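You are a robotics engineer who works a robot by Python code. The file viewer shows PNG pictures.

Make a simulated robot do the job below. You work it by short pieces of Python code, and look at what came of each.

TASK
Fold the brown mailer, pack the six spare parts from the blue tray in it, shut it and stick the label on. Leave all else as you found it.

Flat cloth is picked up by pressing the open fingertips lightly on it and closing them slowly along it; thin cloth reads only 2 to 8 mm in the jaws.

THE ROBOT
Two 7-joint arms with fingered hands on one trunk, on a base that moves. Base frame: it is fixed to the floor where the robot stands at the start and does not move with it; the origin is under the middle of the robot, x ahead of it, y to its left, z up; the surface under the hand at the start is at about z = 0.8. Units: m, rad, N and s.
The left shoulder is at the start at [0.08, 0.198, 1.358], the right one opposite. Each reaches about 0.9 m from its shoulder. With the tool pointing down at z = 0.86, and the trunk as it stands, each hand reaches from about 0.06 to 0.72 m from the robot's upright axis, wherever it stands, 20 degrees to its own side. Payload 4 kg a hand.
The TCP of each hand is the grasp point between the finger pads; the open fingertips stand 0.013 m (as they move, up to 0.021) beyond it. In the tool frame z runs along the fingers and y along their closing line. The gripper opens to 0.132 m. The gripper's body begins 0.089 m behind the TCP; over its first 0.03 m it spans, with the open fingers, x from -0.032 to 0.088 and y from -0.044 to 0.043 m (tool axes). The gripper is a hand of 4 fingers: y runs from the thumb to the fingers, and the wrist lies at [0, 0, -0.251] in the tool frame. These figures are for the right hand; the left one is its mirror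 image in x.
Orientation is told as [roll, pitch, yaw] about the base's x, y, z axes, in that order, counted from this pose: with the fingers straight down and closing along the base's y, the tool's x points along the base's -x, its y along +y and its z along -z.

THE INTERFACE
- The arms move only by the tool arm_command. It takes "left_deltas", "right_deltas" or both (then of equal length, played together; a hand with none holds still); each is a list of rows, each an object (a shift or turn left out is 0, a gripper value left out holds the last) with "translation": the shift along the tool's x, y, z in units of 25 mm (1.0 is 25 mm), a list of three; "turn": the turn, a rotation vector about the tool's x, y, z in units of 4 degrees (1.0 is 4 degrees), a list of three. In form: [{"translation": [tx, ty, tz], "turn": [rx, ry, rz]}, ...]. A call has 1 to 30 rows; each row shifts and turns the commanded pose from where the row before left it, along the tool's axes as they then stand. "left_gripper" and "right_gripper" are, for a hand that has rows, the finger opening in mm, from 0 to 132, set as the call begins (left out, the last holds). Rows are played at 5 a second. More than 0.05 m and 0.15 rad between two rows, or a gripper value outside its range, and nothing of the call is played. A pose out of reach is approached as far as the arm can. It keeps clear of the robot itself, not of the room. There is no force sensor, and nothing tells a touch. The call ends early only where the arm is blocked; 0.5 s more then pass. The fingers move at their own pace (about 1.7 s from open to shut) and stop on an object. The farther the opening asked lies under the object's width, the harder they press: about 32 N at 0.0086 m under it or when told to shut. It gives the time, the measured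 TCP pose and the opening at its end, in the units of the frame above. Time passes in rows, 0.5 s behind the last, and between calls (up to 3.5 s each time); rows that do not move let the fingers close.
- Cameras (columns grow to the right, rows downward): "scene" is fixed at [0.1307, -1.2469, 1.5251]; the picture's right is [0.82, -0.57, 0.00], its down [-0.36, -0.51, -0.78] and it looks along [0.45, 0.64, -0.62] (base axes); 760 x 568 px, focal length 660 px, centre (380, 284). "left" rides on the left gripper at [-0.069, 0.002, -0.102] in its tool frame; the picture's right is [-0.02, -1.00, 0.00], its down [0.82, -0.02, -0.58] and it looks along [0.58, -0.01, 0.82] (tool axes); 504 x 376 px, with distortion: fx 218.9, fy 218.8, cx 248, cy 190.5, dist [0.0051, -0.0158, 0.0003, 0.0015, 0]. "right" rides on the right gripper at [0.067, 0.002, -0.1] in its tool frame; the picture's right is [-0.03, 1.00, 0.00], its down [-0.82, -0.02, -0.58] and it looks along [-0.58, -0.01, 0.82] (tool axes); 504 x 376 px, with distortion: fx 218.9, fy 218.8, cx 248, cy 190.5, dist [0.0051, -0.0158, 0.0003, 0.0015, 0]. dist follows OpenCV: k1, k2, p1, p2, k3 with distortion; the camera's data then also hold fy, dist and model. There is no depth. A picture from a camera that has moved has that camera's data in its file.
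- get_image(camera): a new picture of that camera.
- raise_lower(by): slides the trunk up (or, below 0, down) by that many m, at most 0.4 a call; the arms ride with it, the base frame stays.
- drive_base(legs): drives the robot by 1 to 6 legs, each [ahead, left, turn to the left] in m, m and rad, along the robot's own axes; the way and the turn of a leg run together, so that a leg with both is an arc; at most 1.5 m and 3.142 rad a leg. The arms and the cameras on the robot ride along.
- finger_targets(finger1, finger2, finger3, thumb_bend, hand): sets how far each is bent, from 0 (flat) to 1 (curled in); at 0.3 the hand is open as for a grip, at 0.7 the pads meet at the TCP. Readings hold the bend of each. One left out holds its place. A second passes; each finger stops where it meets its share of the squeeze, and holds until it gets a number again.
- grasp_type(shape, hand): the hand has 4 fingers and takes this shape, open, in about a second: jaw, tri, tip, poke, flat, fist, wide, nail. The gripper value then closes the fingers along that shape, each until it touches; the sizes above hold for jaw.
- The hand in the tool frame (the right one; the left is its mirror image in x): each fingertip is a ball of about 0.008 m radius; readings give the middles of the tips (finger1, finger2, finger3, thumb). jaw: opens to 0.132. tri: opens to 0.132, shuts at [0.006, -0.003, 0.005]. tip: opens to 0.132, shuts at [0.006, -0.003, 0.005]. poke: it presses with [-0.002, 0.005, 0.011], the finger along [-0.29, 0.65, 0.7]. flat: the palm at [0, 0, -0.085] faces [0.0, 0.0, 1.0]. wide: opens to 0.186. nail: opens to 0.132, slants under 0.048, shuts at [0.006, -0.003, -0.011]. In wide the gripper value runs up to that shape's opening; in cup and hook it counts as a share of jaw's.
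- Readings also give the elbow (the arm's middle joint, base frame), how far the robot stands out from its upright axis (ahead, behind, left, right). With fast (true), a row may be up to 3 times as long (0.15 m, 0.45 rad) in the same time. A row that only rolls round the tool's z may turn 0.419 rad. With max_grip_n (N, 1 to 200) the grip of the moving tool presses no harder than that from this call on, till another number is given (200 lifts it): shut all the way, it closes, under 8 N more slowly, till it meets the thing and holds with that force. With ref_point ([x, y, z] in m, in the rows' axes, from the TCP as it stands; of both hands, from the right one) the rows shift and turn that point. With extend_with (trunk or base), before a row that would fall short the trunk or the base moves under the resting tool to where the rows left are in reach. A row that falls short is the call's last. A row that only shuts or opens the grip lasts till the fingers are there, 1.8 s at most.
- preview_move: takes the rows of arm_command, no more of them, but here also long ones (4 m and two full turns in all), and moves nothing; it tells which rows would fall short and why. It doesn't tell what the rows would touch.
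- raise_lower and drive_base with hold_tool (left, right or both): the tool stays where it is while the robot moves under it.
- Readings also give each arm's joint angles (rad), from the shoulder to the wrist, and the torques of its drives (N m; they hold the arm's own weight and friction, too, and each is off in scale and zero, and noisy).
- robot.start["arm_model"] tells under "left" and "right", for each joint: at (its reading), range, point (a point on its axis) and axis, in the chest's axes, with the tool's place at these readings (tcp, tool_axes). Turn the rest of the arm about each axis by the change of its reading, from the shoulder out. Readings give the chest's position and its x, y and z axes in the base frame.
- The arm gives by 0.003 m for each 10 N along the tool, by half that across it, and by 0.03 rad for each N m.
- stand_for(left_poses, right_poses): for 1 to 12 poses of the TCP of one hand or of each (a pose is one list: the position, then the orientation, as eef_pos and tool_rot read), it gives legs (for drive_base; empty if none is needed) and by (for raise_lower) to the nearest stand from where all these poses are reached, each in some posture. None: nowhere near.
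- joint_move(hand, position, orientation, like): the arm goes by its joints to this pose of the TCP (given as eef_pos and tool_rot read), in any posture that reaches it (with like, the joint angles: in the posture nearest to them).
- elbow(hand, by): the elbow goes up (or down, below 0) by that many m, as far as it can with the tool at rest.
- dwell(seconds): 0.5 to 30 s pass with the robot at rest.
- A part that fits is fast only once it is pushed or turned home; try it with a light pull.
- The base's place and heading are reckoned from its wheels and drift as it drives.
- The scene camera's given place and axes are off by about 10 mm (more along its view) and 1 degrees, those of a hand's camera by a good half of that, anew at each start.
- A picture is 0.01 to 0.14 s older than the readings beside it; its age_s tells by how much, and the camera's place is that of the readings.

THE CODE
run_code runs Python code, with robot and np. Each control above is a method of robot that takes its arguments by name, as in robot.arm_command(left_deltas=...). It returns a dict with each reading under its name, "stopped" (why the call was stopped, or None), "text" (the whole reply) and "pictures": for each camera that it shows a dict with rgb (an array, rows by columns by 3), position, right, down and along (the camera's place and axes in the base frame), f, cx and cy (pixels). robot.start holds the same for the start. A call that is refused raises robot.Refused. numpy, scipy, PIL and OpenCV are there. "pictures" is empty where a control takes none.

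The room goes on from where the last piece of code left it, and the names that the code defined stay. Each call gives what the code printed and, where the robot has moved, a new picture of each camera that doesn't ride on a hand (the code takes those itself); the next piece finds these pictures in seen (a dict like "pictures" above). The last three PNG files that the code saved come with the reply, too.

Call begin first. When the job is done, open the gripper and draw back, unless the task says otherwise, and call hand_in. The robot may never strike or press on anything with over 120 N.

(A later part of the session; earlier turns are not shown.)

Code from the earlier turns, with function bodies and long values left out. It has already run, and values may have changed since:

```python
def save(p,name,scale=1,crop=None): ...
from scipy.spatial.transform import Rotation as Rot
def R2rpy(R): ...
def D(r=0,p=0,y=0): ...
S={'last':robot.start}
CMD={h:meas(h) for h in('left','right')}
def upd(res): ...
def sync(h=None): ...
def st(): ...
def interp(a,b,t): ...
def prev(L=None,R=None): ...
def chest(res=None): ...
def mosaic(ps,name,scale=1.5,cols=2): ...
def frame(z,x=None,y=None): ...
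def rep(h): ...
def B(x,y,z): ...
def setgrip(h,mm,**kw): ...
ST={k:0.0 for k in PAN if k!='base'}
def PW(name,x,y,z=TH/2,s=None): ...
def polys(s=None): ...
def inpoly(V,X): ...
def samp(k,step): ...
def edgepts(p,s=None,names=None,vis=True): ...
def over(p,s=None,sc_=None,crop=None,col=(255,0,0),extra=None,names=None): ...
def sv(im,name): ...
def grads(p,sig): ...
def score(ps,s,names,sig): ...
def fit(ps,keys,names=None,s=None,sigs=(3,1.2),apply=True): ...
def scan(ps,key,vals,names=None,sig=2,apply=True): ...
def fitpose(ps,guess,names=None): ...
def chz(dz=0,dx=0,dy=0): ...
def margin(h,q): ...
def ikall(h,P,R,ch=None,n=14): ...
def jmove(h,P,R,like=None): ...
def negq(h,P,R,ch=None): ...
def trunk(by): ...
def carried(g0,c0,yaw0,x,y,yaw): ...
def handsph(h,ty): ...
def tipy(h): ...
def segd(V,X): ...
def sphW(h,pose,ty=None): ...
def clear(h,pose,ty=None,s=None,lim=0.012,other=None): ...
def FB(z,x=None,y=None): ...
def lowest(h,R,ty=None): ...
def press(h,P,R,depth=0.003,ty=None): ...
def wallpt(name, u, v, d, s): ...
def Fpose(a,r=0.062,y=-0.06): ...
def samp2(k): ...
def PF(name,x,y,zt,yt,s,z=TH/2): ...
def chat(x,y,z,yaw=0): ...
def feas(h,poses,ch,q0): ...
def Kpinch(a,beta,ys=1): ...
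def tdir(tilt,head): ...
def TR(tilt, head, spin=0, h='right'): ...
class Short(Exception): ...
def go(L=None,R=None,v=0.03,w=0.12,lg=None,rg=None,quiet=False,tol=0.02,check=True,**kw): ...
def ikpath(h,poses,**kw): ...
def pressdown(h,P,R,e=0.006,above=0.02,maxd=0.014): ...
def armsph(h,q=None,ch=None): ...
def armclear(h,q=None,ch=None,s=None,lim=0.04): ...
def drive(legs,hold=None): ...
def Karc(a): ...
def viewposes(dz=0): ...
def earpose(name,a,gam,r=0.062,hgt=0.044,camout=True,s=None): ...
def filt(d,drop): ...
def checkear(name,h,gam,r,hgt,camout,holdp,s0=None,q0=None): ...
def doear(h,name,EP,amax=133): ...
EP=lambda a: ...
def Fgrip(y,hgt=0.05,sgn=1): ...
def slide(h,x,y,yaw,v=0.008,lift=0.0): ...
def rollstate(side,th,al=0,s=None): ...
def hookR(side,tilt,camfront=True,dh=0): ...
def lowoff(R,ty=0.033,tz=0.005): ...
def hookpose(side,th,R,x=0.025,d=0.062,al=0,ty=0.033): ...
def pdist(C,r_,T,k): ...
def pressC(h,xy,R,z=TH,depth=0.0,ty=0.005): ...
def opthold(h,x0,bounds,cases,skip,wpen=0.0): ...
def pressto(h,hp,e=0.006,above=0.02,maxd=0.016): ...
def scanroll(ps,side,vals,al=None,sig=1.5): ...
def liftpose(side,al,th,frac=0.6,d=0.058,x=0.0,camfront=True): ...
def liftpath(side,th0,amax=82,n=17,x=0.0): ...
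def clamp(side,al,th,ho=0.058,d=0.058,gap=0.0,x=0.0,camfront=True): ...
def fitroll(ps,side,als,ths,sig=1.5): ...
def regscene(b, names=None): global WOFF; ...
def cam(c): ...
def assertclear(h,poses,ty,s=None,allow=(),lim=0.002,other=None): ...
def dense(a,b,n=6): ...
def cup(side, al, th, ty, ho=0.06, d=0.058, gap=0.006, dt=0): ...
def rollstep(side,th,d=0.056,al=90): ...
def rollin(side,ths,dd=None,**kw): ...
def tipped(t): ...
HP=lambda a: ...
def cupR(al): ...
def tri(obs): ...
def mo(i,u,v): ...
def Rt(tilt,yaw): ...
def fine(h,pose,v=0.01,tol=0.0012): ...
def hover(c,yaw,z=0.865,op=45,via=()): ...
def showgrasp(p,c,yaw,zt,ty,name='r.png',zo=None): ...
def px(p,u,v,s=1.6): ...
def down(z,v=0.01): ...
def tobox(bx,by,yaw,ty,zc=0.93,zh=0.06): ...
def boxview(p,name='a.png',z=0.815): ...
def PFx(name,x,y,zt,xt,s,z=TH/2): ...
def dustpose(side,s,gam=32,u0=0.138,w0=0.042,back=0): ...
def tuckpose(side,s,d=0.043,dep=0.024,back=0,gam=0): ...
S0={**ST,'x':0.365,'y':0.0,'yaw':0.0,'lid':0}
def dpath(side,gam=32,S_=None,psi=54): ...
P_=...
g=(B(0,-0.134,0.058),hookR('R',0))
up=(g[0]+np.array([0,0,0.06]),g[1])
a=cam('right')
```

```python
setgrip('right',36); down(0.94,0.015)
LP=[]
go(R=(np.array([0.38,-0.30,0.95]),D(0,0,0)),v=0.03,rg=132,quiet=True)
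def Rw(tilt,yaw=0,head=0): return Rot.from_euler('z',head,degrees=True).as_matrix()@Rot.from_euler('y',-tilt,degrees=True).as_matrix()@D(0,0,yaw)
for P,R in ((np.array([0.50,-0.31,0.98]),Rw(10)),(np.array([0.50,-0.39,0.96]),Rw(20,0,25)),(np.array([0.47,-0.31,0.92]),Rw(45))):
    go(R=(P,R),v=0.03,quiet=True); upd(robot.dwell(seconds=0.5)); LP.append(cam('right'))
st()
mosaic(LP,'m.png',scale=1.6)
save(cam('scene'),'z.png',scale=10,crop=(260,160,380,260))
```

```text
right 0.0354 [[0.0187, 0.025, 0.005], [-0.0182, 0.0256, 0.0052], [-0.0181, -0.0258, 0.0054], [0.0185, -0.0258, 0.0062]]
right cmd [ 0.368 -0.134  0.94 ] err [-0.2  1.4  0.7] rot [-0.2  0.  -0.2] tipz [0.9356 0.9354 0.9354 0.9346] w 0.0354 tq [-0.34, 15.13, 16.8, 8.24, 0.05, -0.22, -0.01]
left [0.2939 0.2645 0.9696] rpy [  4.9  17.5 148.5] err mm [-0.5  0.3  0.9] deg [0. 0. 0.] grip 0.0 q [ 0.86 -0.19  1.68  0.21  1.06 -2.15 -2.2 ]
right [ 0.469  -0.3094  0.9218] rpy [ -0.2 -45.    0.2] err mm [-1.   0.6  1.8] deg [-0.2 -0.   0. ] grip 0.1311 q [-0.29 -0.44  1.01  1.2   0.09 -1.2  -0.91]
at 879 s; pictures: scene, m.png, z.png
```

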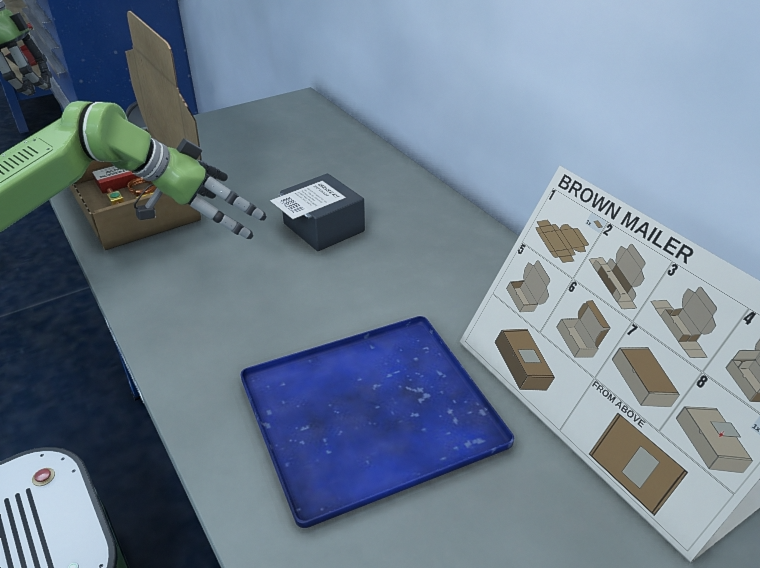

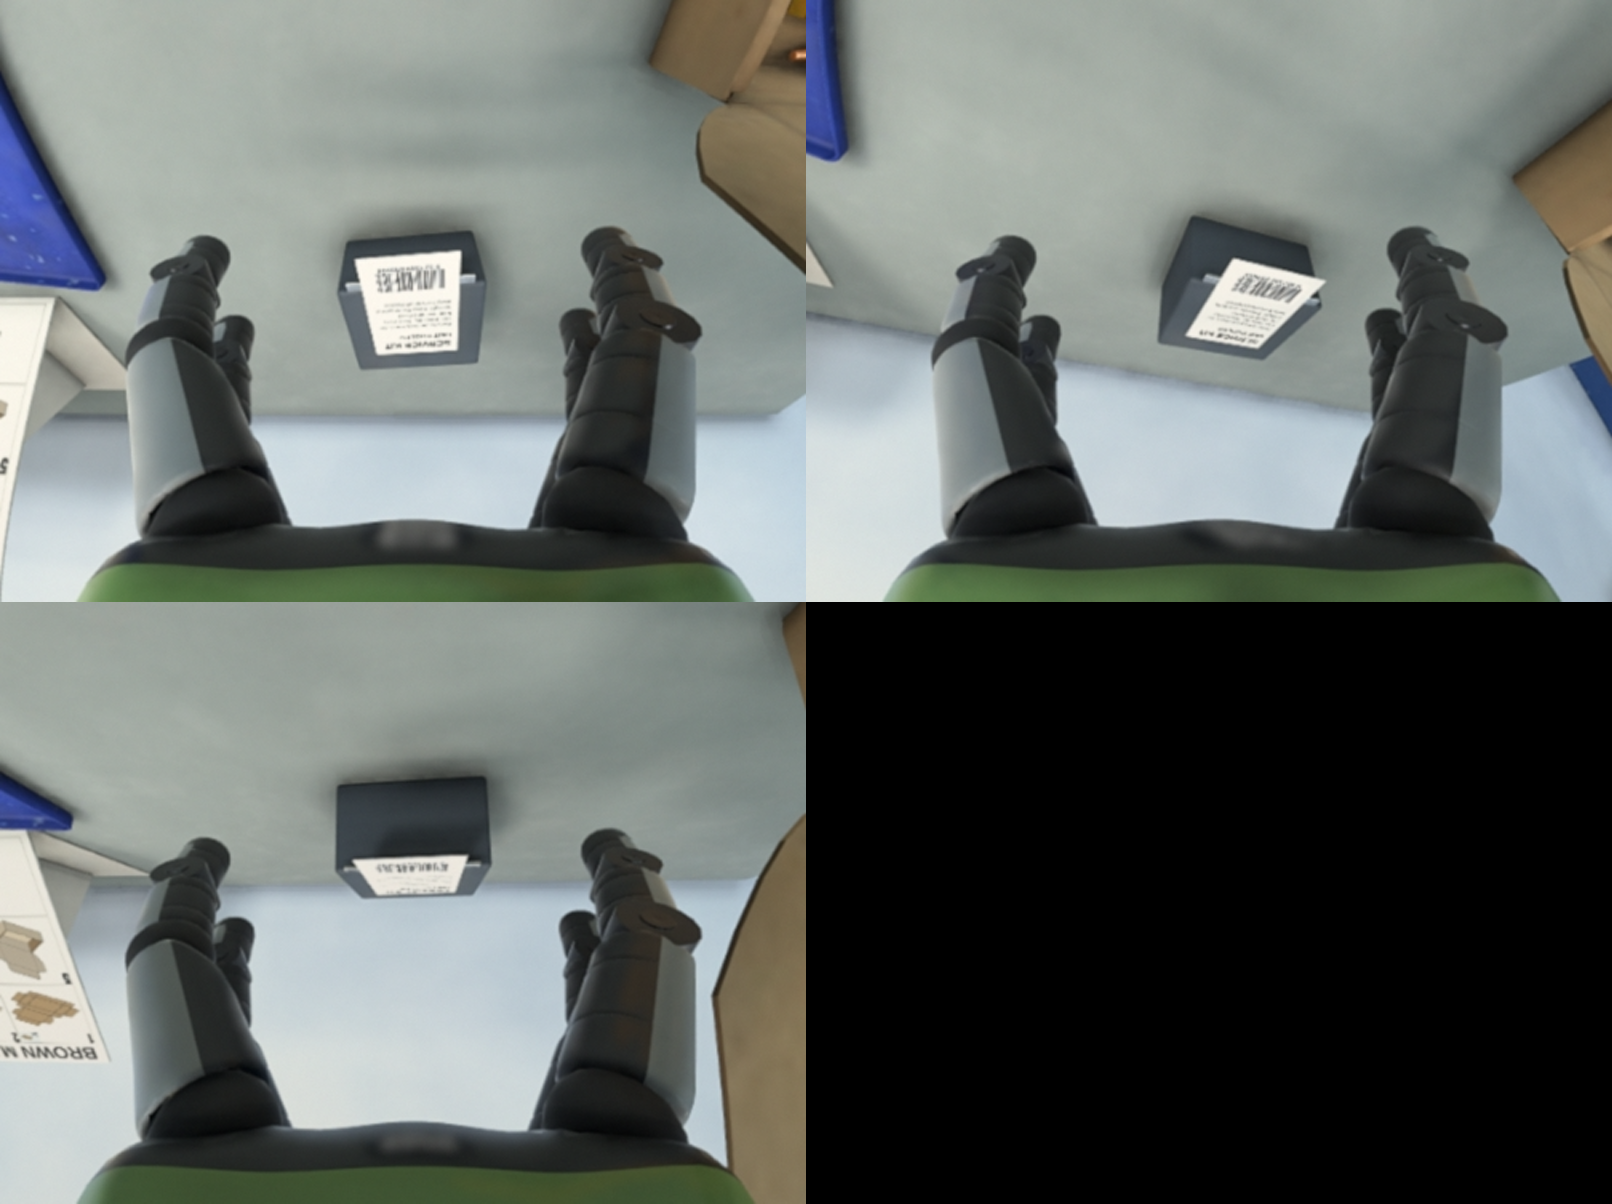

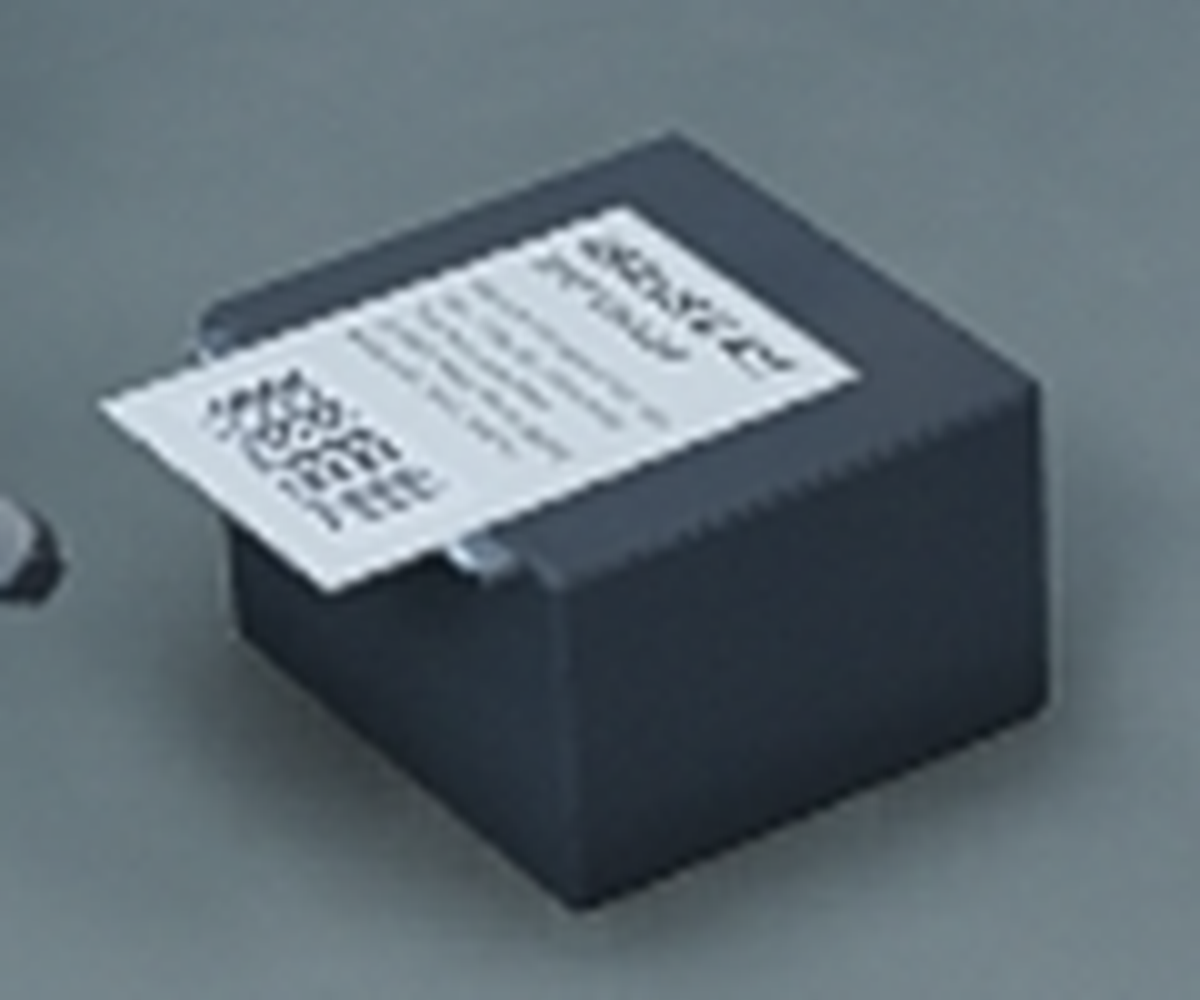

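```python
def mo2(L_,i,u,v): return (L_[i],(u-(i%2)*806+0.5)/1.6-0.5,(v-(i//2)*602+0.5)/1.6-0.5)
m=lambda *a: mo2(LP,*a)
LB={'nearR':[m(0,354,258),m(1,1232,257),m(2,353,859)],'nearL':[m(0,461,250),m(1,1327,279),m(2,469,854)],'farL':[m(0,457,350),m(1,1258,349),m(2,455,892)],'farR':[m(0,376,355),m(1,1184,335),m(2,380,895)],
 'topnearR':[m(0,338,293),m(1,1184,281),m(2,336,871)],'topnearL':[m(0,487,281),m(1,1321,304),m(2,491,864)],'botR':[m(0,346,241),m(1,1192,216),m(2,338,787)],'peelR':[m(0,346,286),m(1,1205,277),m(2,344,869)]}
for k,o in LB.items(): P,e=tri(o); print(k,np.round(P,4),round(e*1000,1))
go(R=(np.array([0.36,-0.33,0.95]),Rw(15)),v=0.03,rg=36,quiet=True)
go(R=(np.array([0.34,-0.40,0.95]),Rw(10)),v=0.03,quiet=True)
drive([[0.0,0.21,0.0]]); st()
```

```text
nearR [ 0.5608 -0.343   0.8726] 1.2
nearL [ 0.5545 -0.2655  0.8729] 0.5
farL [ 0.6703 -0.2579  0.8745] 0.6
farR [ 0.6781 -0.3342  0.8732] 2.8
topnearR [ 0.6017 -0.3624  0.8688] 2.4
topnearL [ 0.588  -0.2425  0.8694] 1.4
botR [ 0.5952 -0.3609  0.8014] 1.4
peelR [ 0.5879 -0.3527  0.8726] 0.6
base [-0.1339, -0.0087, -0.001] [-0.129, -0.0034, 1.3469] []
left [0.2923 0.4747 0.969 ] rpy [  5.   17.5 148.9] err mm [0. 0. 0.] deg [0. 0. 0.] grip 0.0 q [ 0.86 -0.19  1.68  0.21  1.06 -2.15 -2.2 ]
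right [ 0.3416 -0.1884  0.9499] rpy [ -0.1 -10.1   0.2] err mm [0. 0. 0.] deg [0. 0. 0.] grip 0.0367 q [-0.04 -0.65  1.47  1.1   0.75 -2.17 -0.77]
at 885 s; pictures: scene
```

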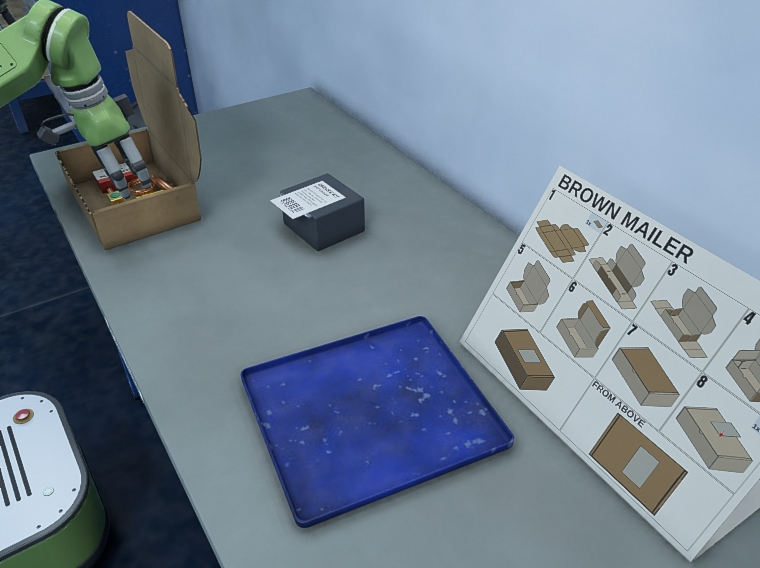

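```python
tp=tuckpose('L',ST,back=0.09)
mid=(np.array([0.40,0.33,1.02]),frame([0.1,-0.5,-0.85],x=[0.3,1,0]))
W=[mid,tp]
allp=dense(CMD['left'],mid,6)+dense(mid,tp,6)
w,m_,qs=feas('left',allp,chest(),S['last']['left_joint angles']); print(round(w,4),np.round(m_,2),np.round(qs[-1],2))
assertclear('left',allp,0.026,lim=0.01)
go(L=W,R=[(B(-0.02,-0.12,0.135),Rt(5,0))],v=0.025,w=0.13,lg=36)
upd(robot.dwell(seconds=0.5))
ps=[cam('right'),cam('left'),cam('scene')]
fitpose(ps[:2],[(0,0,0),(0.005,0,0),(-0.005,0,0),(0,0.006,0),(0,-0.006,0)])
fit(ps[:2],['x','y','yaw','K','lid']); regscene(ps[2])
mosaic([over(ps[0]),over(ps[1])],'m.png',scale=0.8)
```

```text
0.0 [1.01 0.96 0.02 0.02 0.31 0.14 0.84] [ 0.44  0.88  0.36  0.06  2.55 -2.65  0.87]
left [0.4769 0.1926 1.1017] rpy [-89.1 -86.3  -0.7] err mm [-0.2  0.1 -0. ] deg [0.1 0.1 0.2] grip 0.0365 q [ 0.44  0.84  0.46  0.03  2.58 -2.67  0.91]
right [ 0.3468 -0.1206  0.9355] rpy [-0.1 -5.   0. ] err mm [-1.2 -0.6  0.5] deg [-0.1 -0.  -0. ] grip 0.0367 q [-0.22 -0.52  1.54  0.84  0.76 -2.21 -0.57]
fit {'x': 0.3677, 'y': -0.0035, 'yaw': -0.9} 914.6
fit {'x': 0.3676, 'y': -0.0035, 'yaw': -0.9, 'K': 86.4, 'lid': -0.1} 939.8
fit {'x': 0.3666, 'y': -0.004, 'yaw': -1.3} 483.9
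scene offset [-0.0003 -0.0002  0.    ]
at 891 s; pictures: scene, m.png
```

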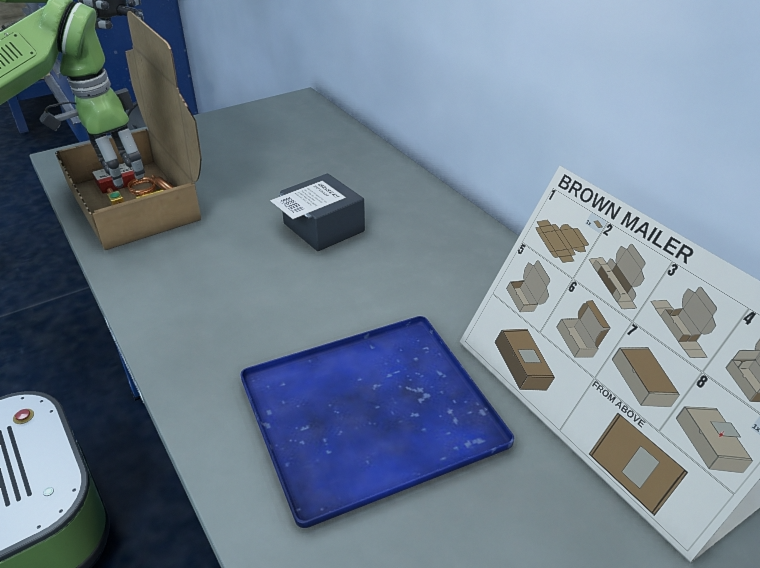

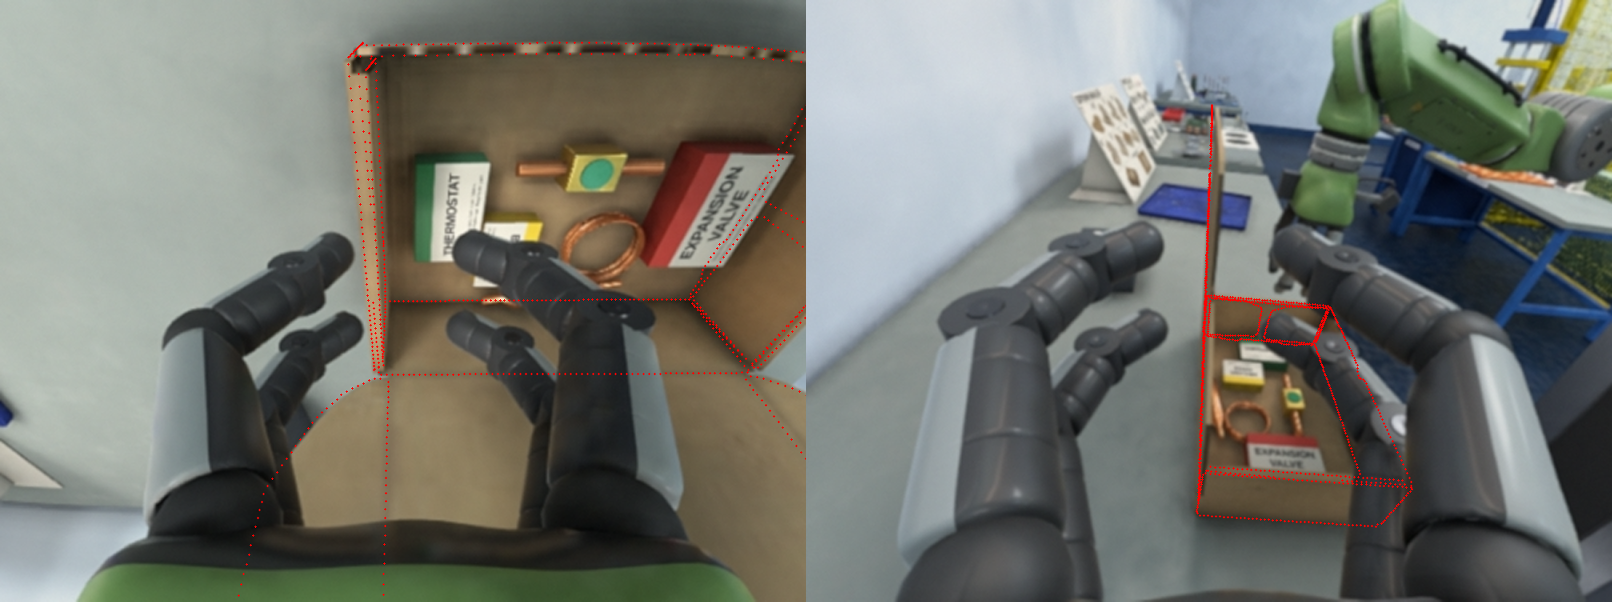

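```python
ST['lid']=0.5
g=(B(-0.04,-0.134,0.058),hookR('R',0)); up=(g[0]+np.array([0,0,0.06]),g[1])
for ph in (0,45,85): s={**ST,'tuck':ph}; print(clear('right',g,0.012,s,lim=0.03,other=(tuckpose('L',s),0.009)))
go(R=up,L=tuckpose('L',ST,back=0.045),v=0.02,quiet=True); go(R=g,L=tuckpose('L',ST),v=0.01,quiet=True)
setgrip('right',0,max_grip_n=25); rep('right'); rep('left')
a=cam('left'); sv(over(a),'a.png')
```

```text
{'F': 'f0m 24', 'oR': 'f3T -1', 'tR': 'f3d 15', 'iR': 'f1T -1', 'eFR': 'f1T 1', 'eKR': 'f2T 22'}
{'F': 'f0m 24', 'oR': 'f3T -1', 'tR': 'f3d 15', 'iR': 'f1T -1', 'eFR': 'f1T 1', 'eKR': 'f2T 22'}
{'F': 'f0m 24', 'oR': 'f3T -1', 'tR': 'f3d 15', 'iR': 'f1T -1', 'eFR': 'f1T 1', 'eKR': 'f2T 22'}
right 0.0056 [[0.0182, 0.0099, 0.0045], [-0.0177, 0.0102, 0.004], [-0.0178, -0.0096, 0.0049], [0.0185, -0.0088, 0.0048]]
right cmd [ 0.3255 -0.1369  0.858 ] err [-1.6 -0.4  0.1] rot [-0.  -0.2  0.3] tipz [0.8535 0.8542 0.8533 0.8532] w 0.0056 tq [-0.89, 9.31, 17.54, 10.17, 0.24, 0.17, -0.01]
left cmd [0.4778 0.0973 1.1018] err [-1.2 -1.5 -0.1] rot [ 0.2 -0.  -0.1] tipz [1.1182 1.0822 1.085  1.1208] w 0.0365 tq [0.99, 23.97, 7.77, 8.45, 0.76, 0.47, 0.06]
at 897 s; pictures: scene, a.png
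```

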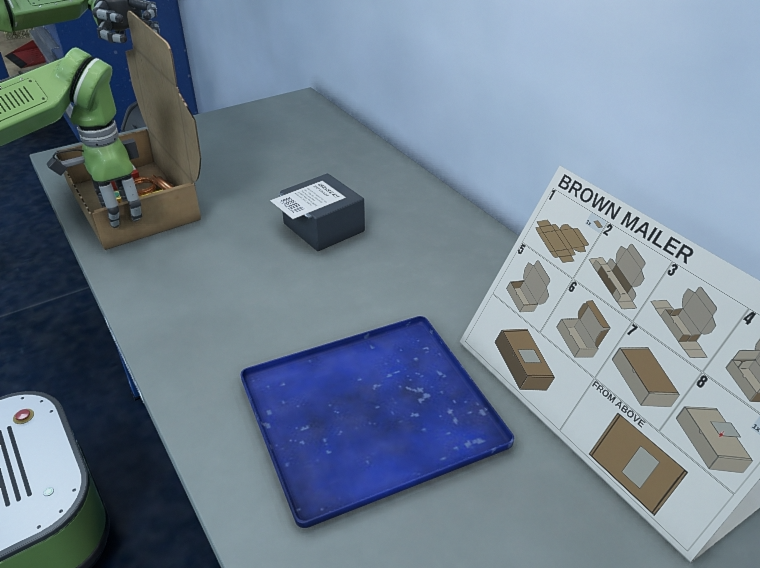

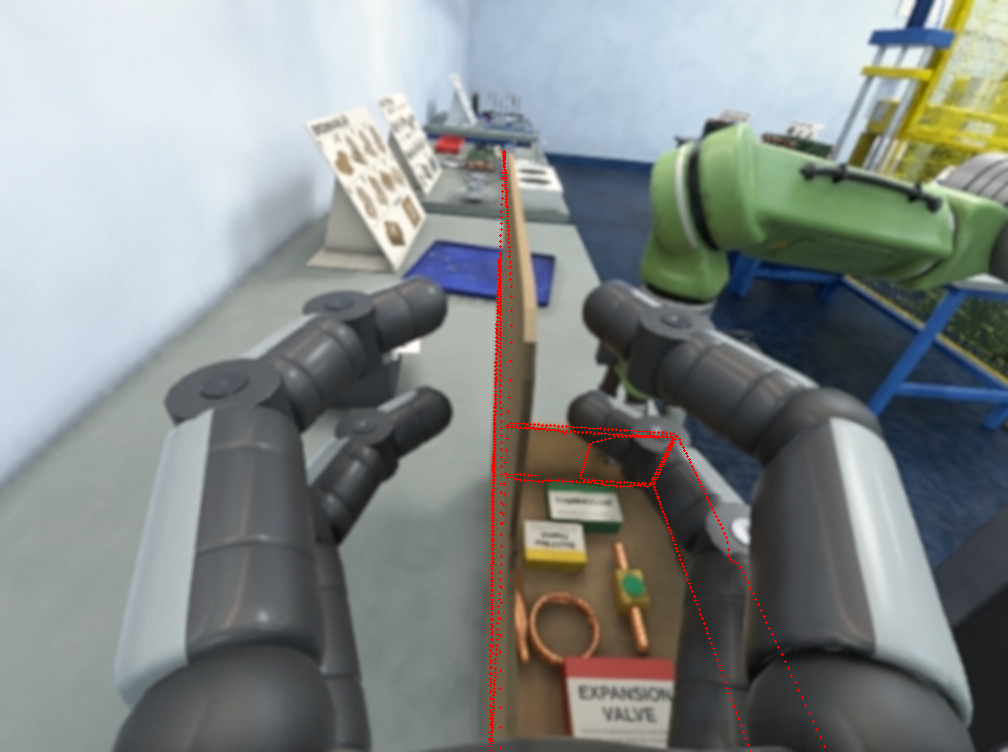

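```python
ST['lid']=1.2
go(L=tuckpose('L',ST),v=0.005,quiet=True)
setgrip('left',0,max_grip_n=40); rep('left')
def tuckto(phs):
    for ph in phs:
        W=[tuckpose('L',{**ST,'tuck':a}) for a in np.linspace(ST['tuck'],ph,4)[1:]]
        go(L=W,v=0.006,w=0.05,quiet=True); ST['tuck']=ph; print(ph,S['last']['left_fingertips']); rep('left')
tuckto((15,30))
a=cam('left'); b=cam('scene'); mosaic([over(a),over(b,sc_=3,crop=(0,0,260,260))],'a.png',scale=0.85)
```

```text
left 0.0005 [[-0.0182, 0.0068, 0.0038], [0.0186, 0.0057, 0.0036], [0.0183, -0.0056, 0.0043], [-0.0174, -0.0067, 0.0041]]
left cmd [0.475  0.0973 1.1019] err [-1.6 -2.2  1.5] rot [ 0.1 -0.2 -0.1] tipz [1.1213 1.0846 1.0853 1.121 ] w 0.0005 tq [2.18, 23.08, 7.83, 8.46, 0.71, 0.4, 0.05]
15 [[-0.0185, 0.007, 0.0037], [0.0182, 0.0047, 0.004], [0.0181, -0.0067, 0.0039], [-0.0189, -0.0044, 0.0039]]
left cmd [0.4639 0.0975 1.1009] err [-1.2 -2.4  1.9] rot [ 0.1  0.4 -0.1] tipz [1.1224 1.086  1.0837 1.1203] w 0.0001 tq [2.2, 23.34, 8.36, 8.94, 0.86, 0.64, -0.14]
30 [[-0.0185, 0.007, 0.0037], [0.0182, 0.0047, 0.004], [0.0181, -0.0067, 0.0039], [-0.0189, -0.0044, 0.0039]]
left cmd [0.4533 0.0977 1.097 ] err [-1.4 -2.3  2.5] rot [ 0.3  0.5 -0.2] tipz [1.1191 1.0854 1.0803 1.1143] w 0.0 tq [2.31, 20.5, 6.78, 7.95, -0.05, -0.06, -0.25]
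at 904 s; pictures: scene, a.png
```

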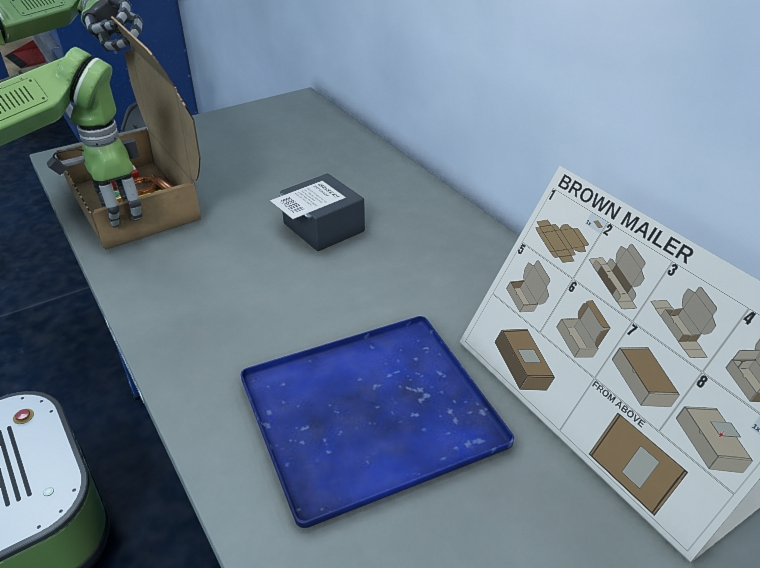

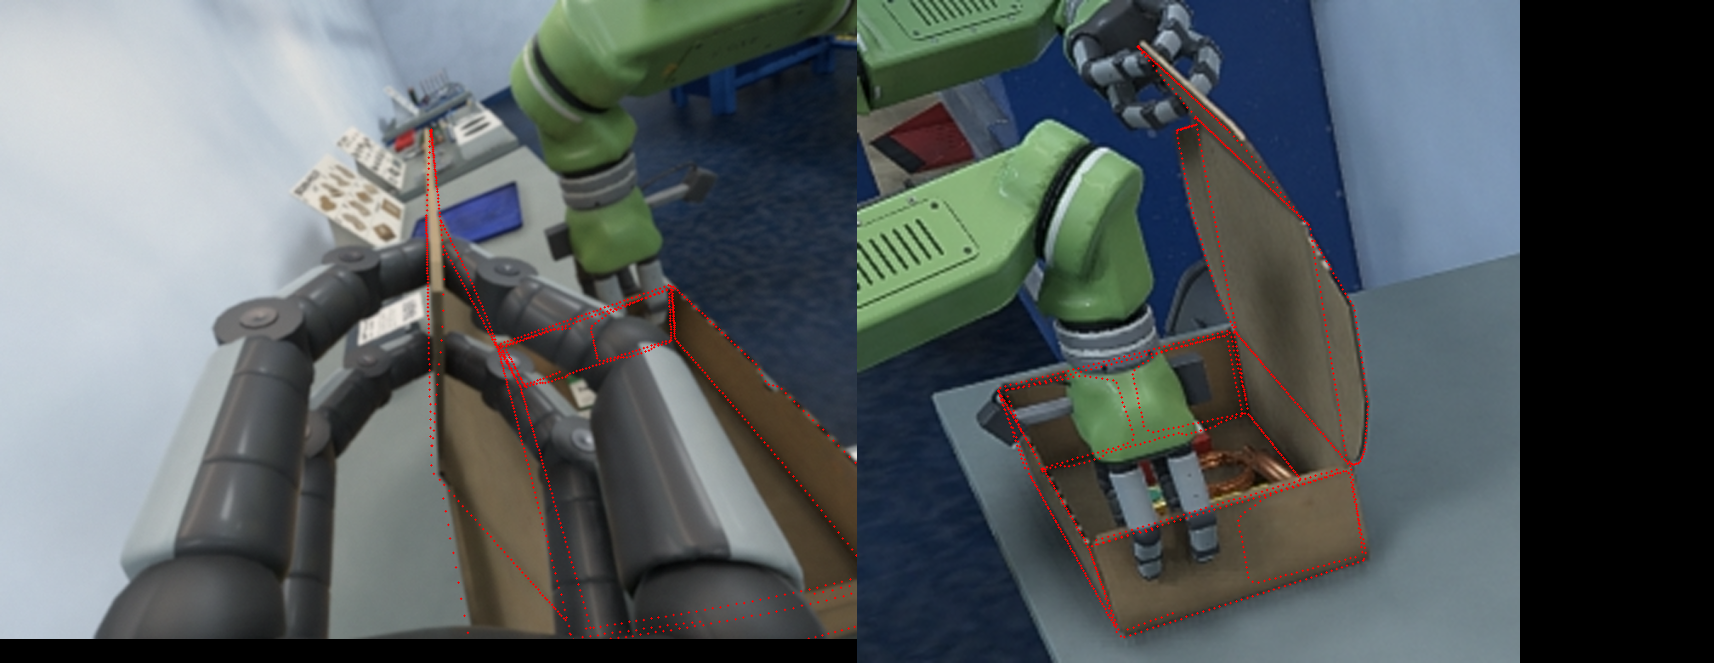

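```python
tuckto((45,60,80))
a=cam('left')
tuckto((65,50,40))
b=cam('left')
mosaic([over(a,{**ST,'tuck':80}),over(b)],'a.png',scale=0.8)
```

```text
45 [[-0.0185, 0.007, 0.0037], [0.0182, 0.0047, 0.004], [0.0181, -0.0067, 0.0039], [-0.0189, -0.0044, 0.0039]]
left cmd [0.4441 0.0978 1.0906] err [-1.8 -1.   2.3] rot [ 0.   0.3 -0.2] tipz [1.1113 1.0826 1.075  1.1039] w 0.0 tq [2.68, 18.74, 6.27, 7.15, -0.21, -0.22, -0.14]
60 [[-0.0185, 0.007, 0.0037], [0.0182, 0.0047, 0.004], [0.0181, -0.0067, 0.0039], [-0.018, -0.0052, 0.0039]]
left cmd [0.4369 0.0979 1.082 ] err [-1.6 -1.2  2.6] rot [-0.1  0.3 -0.2] tipz [1.1005 1.0787 1.0692 1.09  ] w 0.0 tq [2.47, 18.73, 5.91, 6.5, -0.5, -0.32, -0.03]
80 [[-0.0185, 0.007, 0.0037], [0.0182, 0.0047, 0.004], [0.0181, -0.0067, 0.0039], [-0.018, -0.0052, 0.0039]]
left cmd [0.4312 0.098  1.0682] err [-1.4 -2.1  2.5] rot [-0.1 -0.2 -0. ] tipz [1.0815 1.0714 1.0603 1.0694] w 0.0 tq [2.82, 18.07, 6.39, 7.4, -0.41, -0.12, -0.01]
65 [[-0.0175, 0.0053, 0.0047], [0.0182, 0.0047, 0.004], [0.0181, -0.0067, 0.0039], [-0.018, -0.0052, 0.0039]]
left cmd [0.4351 0.098  1.0787] err [-1.3 -2.6  1.5] rot [ 0.1 -0.1 -0.1] tipz [1.0929 1.076  1.0659 1.0838] w 0.0 tq [2.29, 19.38, 6.84, 6.88, -0.01, 0.01, 0.04]
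50 [[-0.0175, 0.0053, 0.0047], [0.0182, 0.0047, 0.004], [0.0181, -0.0067, 0.0039], [-0.018, -0.0052, 0.0039]]
left cmd [0.4415 0.0979 1.0879] err [-1.3 -2.1  0.7] rot [ 0.2 -0.4  0.1] tipz [1.1042 1.0799 1.0715 1.0968] w 0.0 tq [1.76, 19.45, 7.16, 7.46, 0.12, 0.09, 0.14]
40 [[-0.0175, 0.0053, 0.0047], [0.0182, 0.0047, 0.004], [0.0183, -0.0058, 0.0042], [-0.0178, -0.0055, 0.0038]]
left cmd [0.447  0.0978 1.093 ] err [-1.6 -1.8  1.7] rot [ 0.2 -0.4 -0.1] tipz [1.1117 1.0832 1.0767 1.1053] w 0.0 tq [2.23, 20.43, 6.99, 7.51, 0.15, 0.04, 0.14]
at 914 s; pictures: scene, a.png
```

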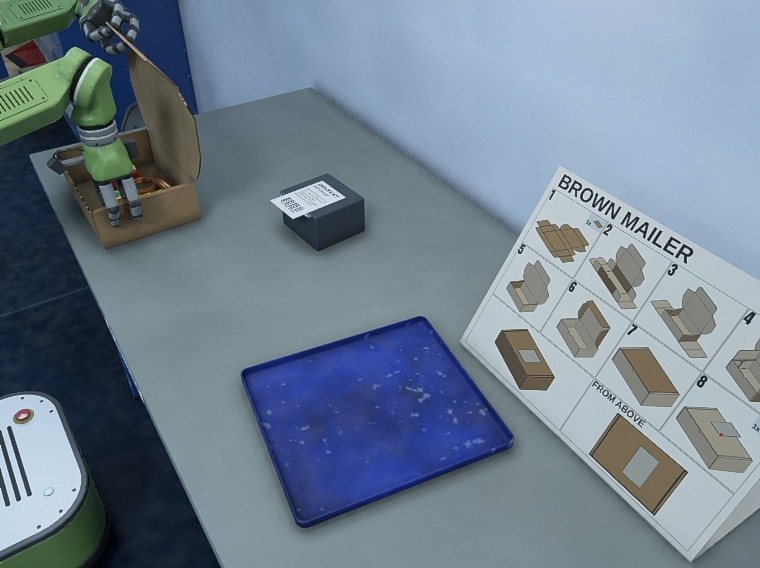

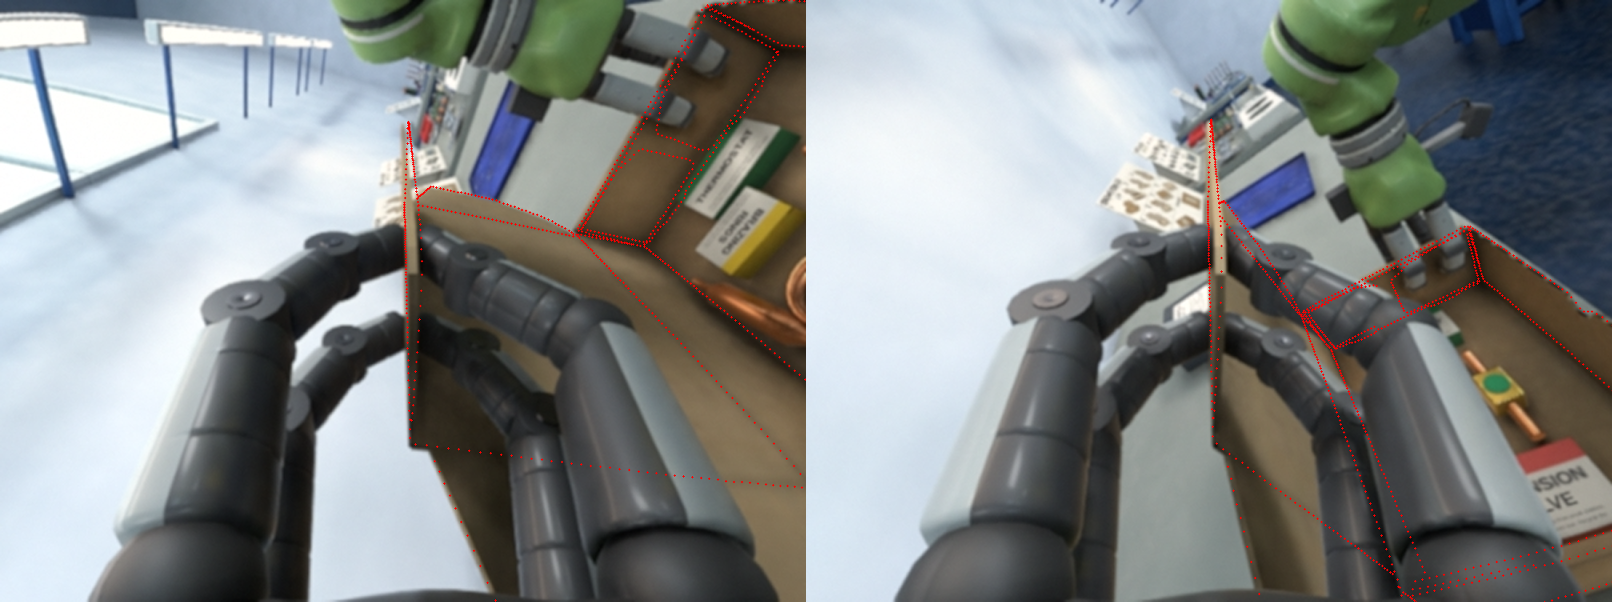

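```python
setgrip('left',36)
a=cam('left')
go(L=tuckpose('L',ST,back=0.075),v=0.015,quiet=True); upd(robot.dwell(seconds=1.0))
b=cam('left'); c_=cam('scene')
fit([a,b,c_],['lid','tuck'])
mosaic([over(a),over(b)],'a.png',scale=0.8)
```

```text
left 0.0357 [[-0.0181, 0.026, 0.0052], [0.0177, 0.0264, 0.0042], [0.0172, -0.0258, 0.0044], [-0.0178, -0.0257, 0.0053]]
fit {'lid': 0.4, 'tuck': 39.1} 1179.0
at 918 s; pictures: scene, a.png
```

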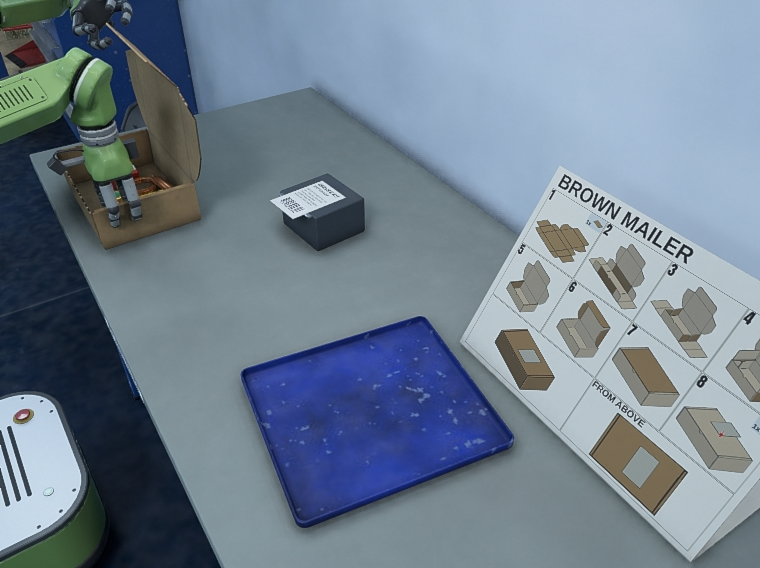

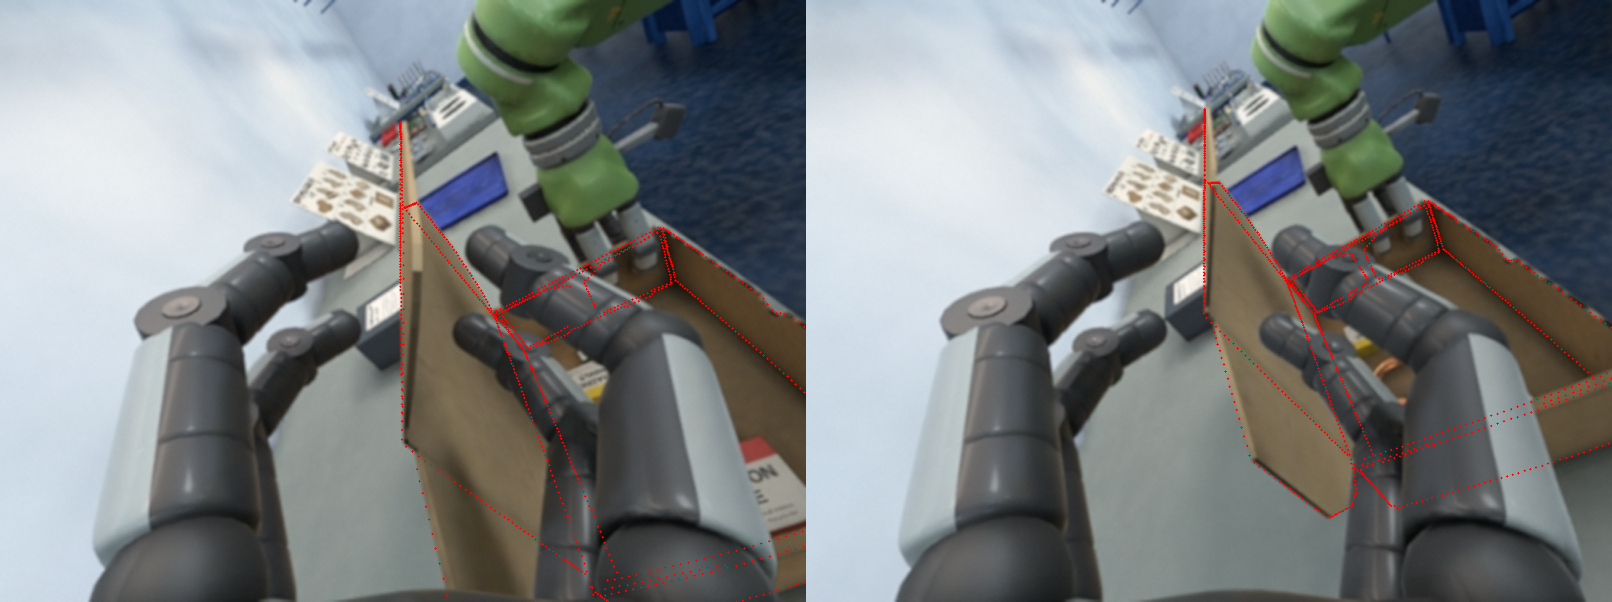

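```python
setgrip('right',36); down(0.95,0.015)
go(R=(B(-0.02,-0.27,0.17),Rt(0,0)),L=tuckpose('L',ST,back=0.13),v=0.025,quiet=True)
upd(robot.raise_lower(by=0.05)); sync(); st(); print(S['last']['chest position'])
for side,h in (('L','left'),('R','right')):
    tp=dustpose(side,ST,back=0.06)
    print(h,np.round(tp[0],3),np.round(np.degrees(R2rpy(tp[1])),1),negq(h,*tp,chz(dx=-0.04)))
```

```text
right 0.0368 [[0.0189, 0.0256, 0.0044], [-0.0181, 0.0246, 0.0048], [-0.0179, -0.0258, 0.0058], [0.0189, -0.0257, 0.0057]]
right cmd [ 0.3255 -0.1369  0.95  ] err [-0.6 -0.8  0.3] rot [0.3 0.1 0.2] tipz [0.9456 0.9451 0.9444 0.9445] w 0.0368 tq [-0.12, 7.77, 16.7, 8.56, 0.01, -0.1, -0.08]
Traceback (most recent call last):
  File "code150", line 2, in <module>
    go(R=(B(-0.02,-0.27,0.17),Rt(0,0)),L=tuckpose('L',ST,back=0.13),v=0.025,quiet=True)
    ~~^^^^^^^^^^^^^^^^^^^^^^^^^^^^^^^^^^^^^^^^^^^^^^^^^^^^^^^^^^^^^^^^^^^^^^^^^^^^^^^^^
  File "code49", line 12, in go
    if 'every row is in reach' not in t: raise Short('preview: '+t[:500])
                                         ^^^^^^^^^^^^^^^^^^^^^^^^^^^^^^^^
Short: preview: left hand would fall short: row 6 (row 6: joint 4, 6 at its end (1 is at the shoulder); short by 0.01 m and 0.0 rad; the last pose is in reach with the trunk moved by -0.15 m; with extend_with the robot looks for a place from which the rows are in reach)
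left fingertips at the last pose, as now bent (base frame): [[0.462, 0.222, 1.124], [0.483, 0.221, 1.095], [0.441, 0.222, 1.064], [0.42, 0.222, 1.093]]
right fingertips at the last pose, as now bent (base frame): [[0.324, -0.248, 0.965], [0.36,
at 923 s; pictures: scene
```

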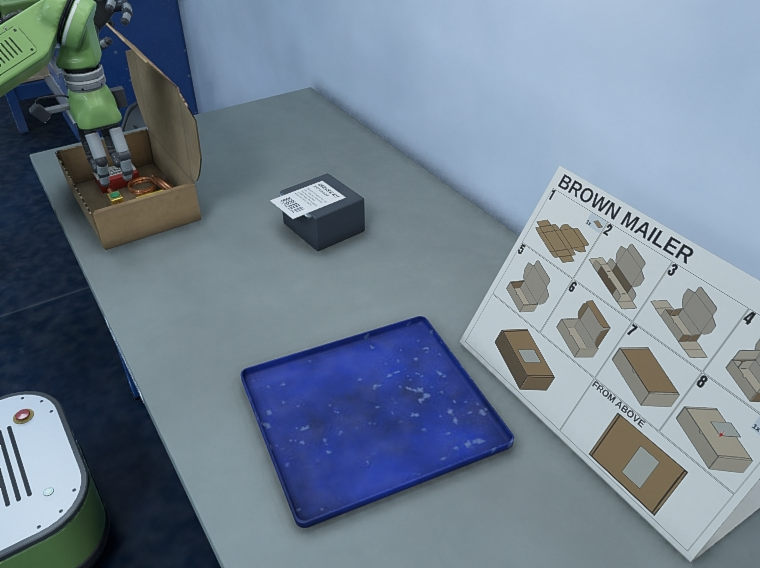

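```python
upd(robot.raise_lower(by=0.06)); sync(); st(); print(S['last']['chest position'])
tL=dustpose('L',ST,back=0.065); tR=dustpose('R',ST,back=0.065)
midL=(np.array([0.44,0.20,1.12]),interp(CMD['left'],tL,0.5)[1])
WL=[midL,(tL[0]+np.array([-0.01,0,0.01]),interp(CMD['left'],tL,0.85)[1]),tL]
midR=(np.array([0.39,-0.22,1.05]),interp(CMD['right'],tR,0.4)[1])
WR=[midR,(tR[0]+np.array([-0.02,-0.01,0.01]),interp(CMD['right'],tR,0.85)[1]),tR]
for h,W in(('left',WL),('right',WR)):
    W_=[CMD[h]]+W; allp=sum([dense(W_[i],W_[i+1],6) for i in range(3)],[])
    w,m_,qs=feas(h,allp,chest(),S['last'][h+'_joint angles']); print(h,round(w,4),np.round(m_,2),np.round(qs[-1],2))
    print([c for c in (clear(h,p_,0.026,lim=0.02) for p_ in allp) if c])
print(prev(L=WL,R=WR)) if False else None
```

```text
left [0.4467 0.1738 1.1514] rpy [ 89.6 -52.4 179.5] err mm [0. 0. 0.] deg [0. 0. 0.] grip 0.0354 q [ 0.43  0.52  0.63  0.33  2.68 -2.72  0.4 ]
right [ 0.325  -0.1378  1.0106] rpy [ 0.3  0.1 -0.6] err mm [0. 0. 0.] deg [0. 0. 0.] grip 0.0368 q [-0.17 -0.53  1.56  0.87  0.93 -2.42 -0.46]
[-0.1284, -0.0076, 1.4022]
left 0.0377 [1.43 0.5  0.02 0.02 0.18 0.02 0.2 ] [ 0.25  1.66 -0.43  0.05  1.2  -2.04 -2.81]
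[]
right 0.0 [1.6  0.63 0.11 0.51 1.21 0.24 0.91] [ 0.26  0.46  0.85  0.54  1.65 -2.61 -2.1 ]
[]
at 924 s; pictures: scene
```

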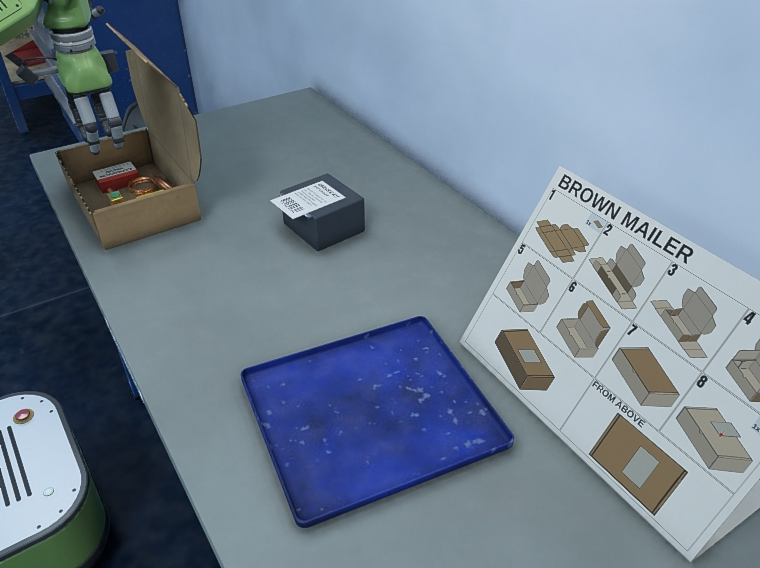

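```python
P0,R0=CMD['left']
Rroll=frame(R0[:,2],x=tL[1][:,0]); print(np.degrees(Rot.from_matrix(R0.T@Rroll).as_rotvec()))
WL=[(P0,interp((P0,R0),(P0,Rroll),0.5)[1]),(P0,Rroll),(np.array([0.465,0.195,1.11]),interp((P0,Rroll),tL,0.6)[1]),tL]
WR=[WR[0],None,WR[1],WR[2]]
W_=[CMD['left']]+WL; allp=sum([dense(W_[i],W_[i+1],6) for i in range(4)],[])
w,m_,qs=feas('left',allp,chest(),S['last']['left_joint angles']); print(round(w,4),np.round(m_,2),np.round(qs[-1],2))
assertclear('left',allp,0.026,lim=0.01)
go(L=WL,R=WR,v=0.025,w=0.13)
upd(robot.dwell(seconds=0.5))
ps=[cam('right'),cam('left'),cam('scene')]
fit(ps,['x','y','yaw','lid','tuck'])
mosaic([over(ps[0]),over(ps[1])],'m.png',scale=0.8)
```

```text
[-5.90256546e-16  1.51844580e-15  1.39278095e+02]
0.0 [1.43 1.52 0.7  0.29 0.11 0.02 1.11] [ 0.25  0.62  0.48  0.82  1.87 -2.84 -1.87]
left [0.4795 0.2007 1.0769] rpy [ 3.8 32.3 90.9] err mm [ 1.2 -0.2  0.3] deg [-0.3  0.  -0.2] grip 0.0354 q [ 0.26  0.58  0.52  0.78  1.76 -2.72 -2.02]
right [ 0.4706 -0.2123  1.0762] rpy [  3.8 -31.6  86.7] err mm [-1.4 -1.1 -0.4] deg [-0.3 -0.  -0.4] grip 0.0368 q [ 0.26  0.44  0.77  0.64  1.66 -2.62 -2.08]
fit {'x': 0.3676, 'y': -0.0033, 'yaw': -1.2, 'lid': 1.1, 'tuck': 42.3} 1663.0
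at 932 s; pictures: scene, m.png
```

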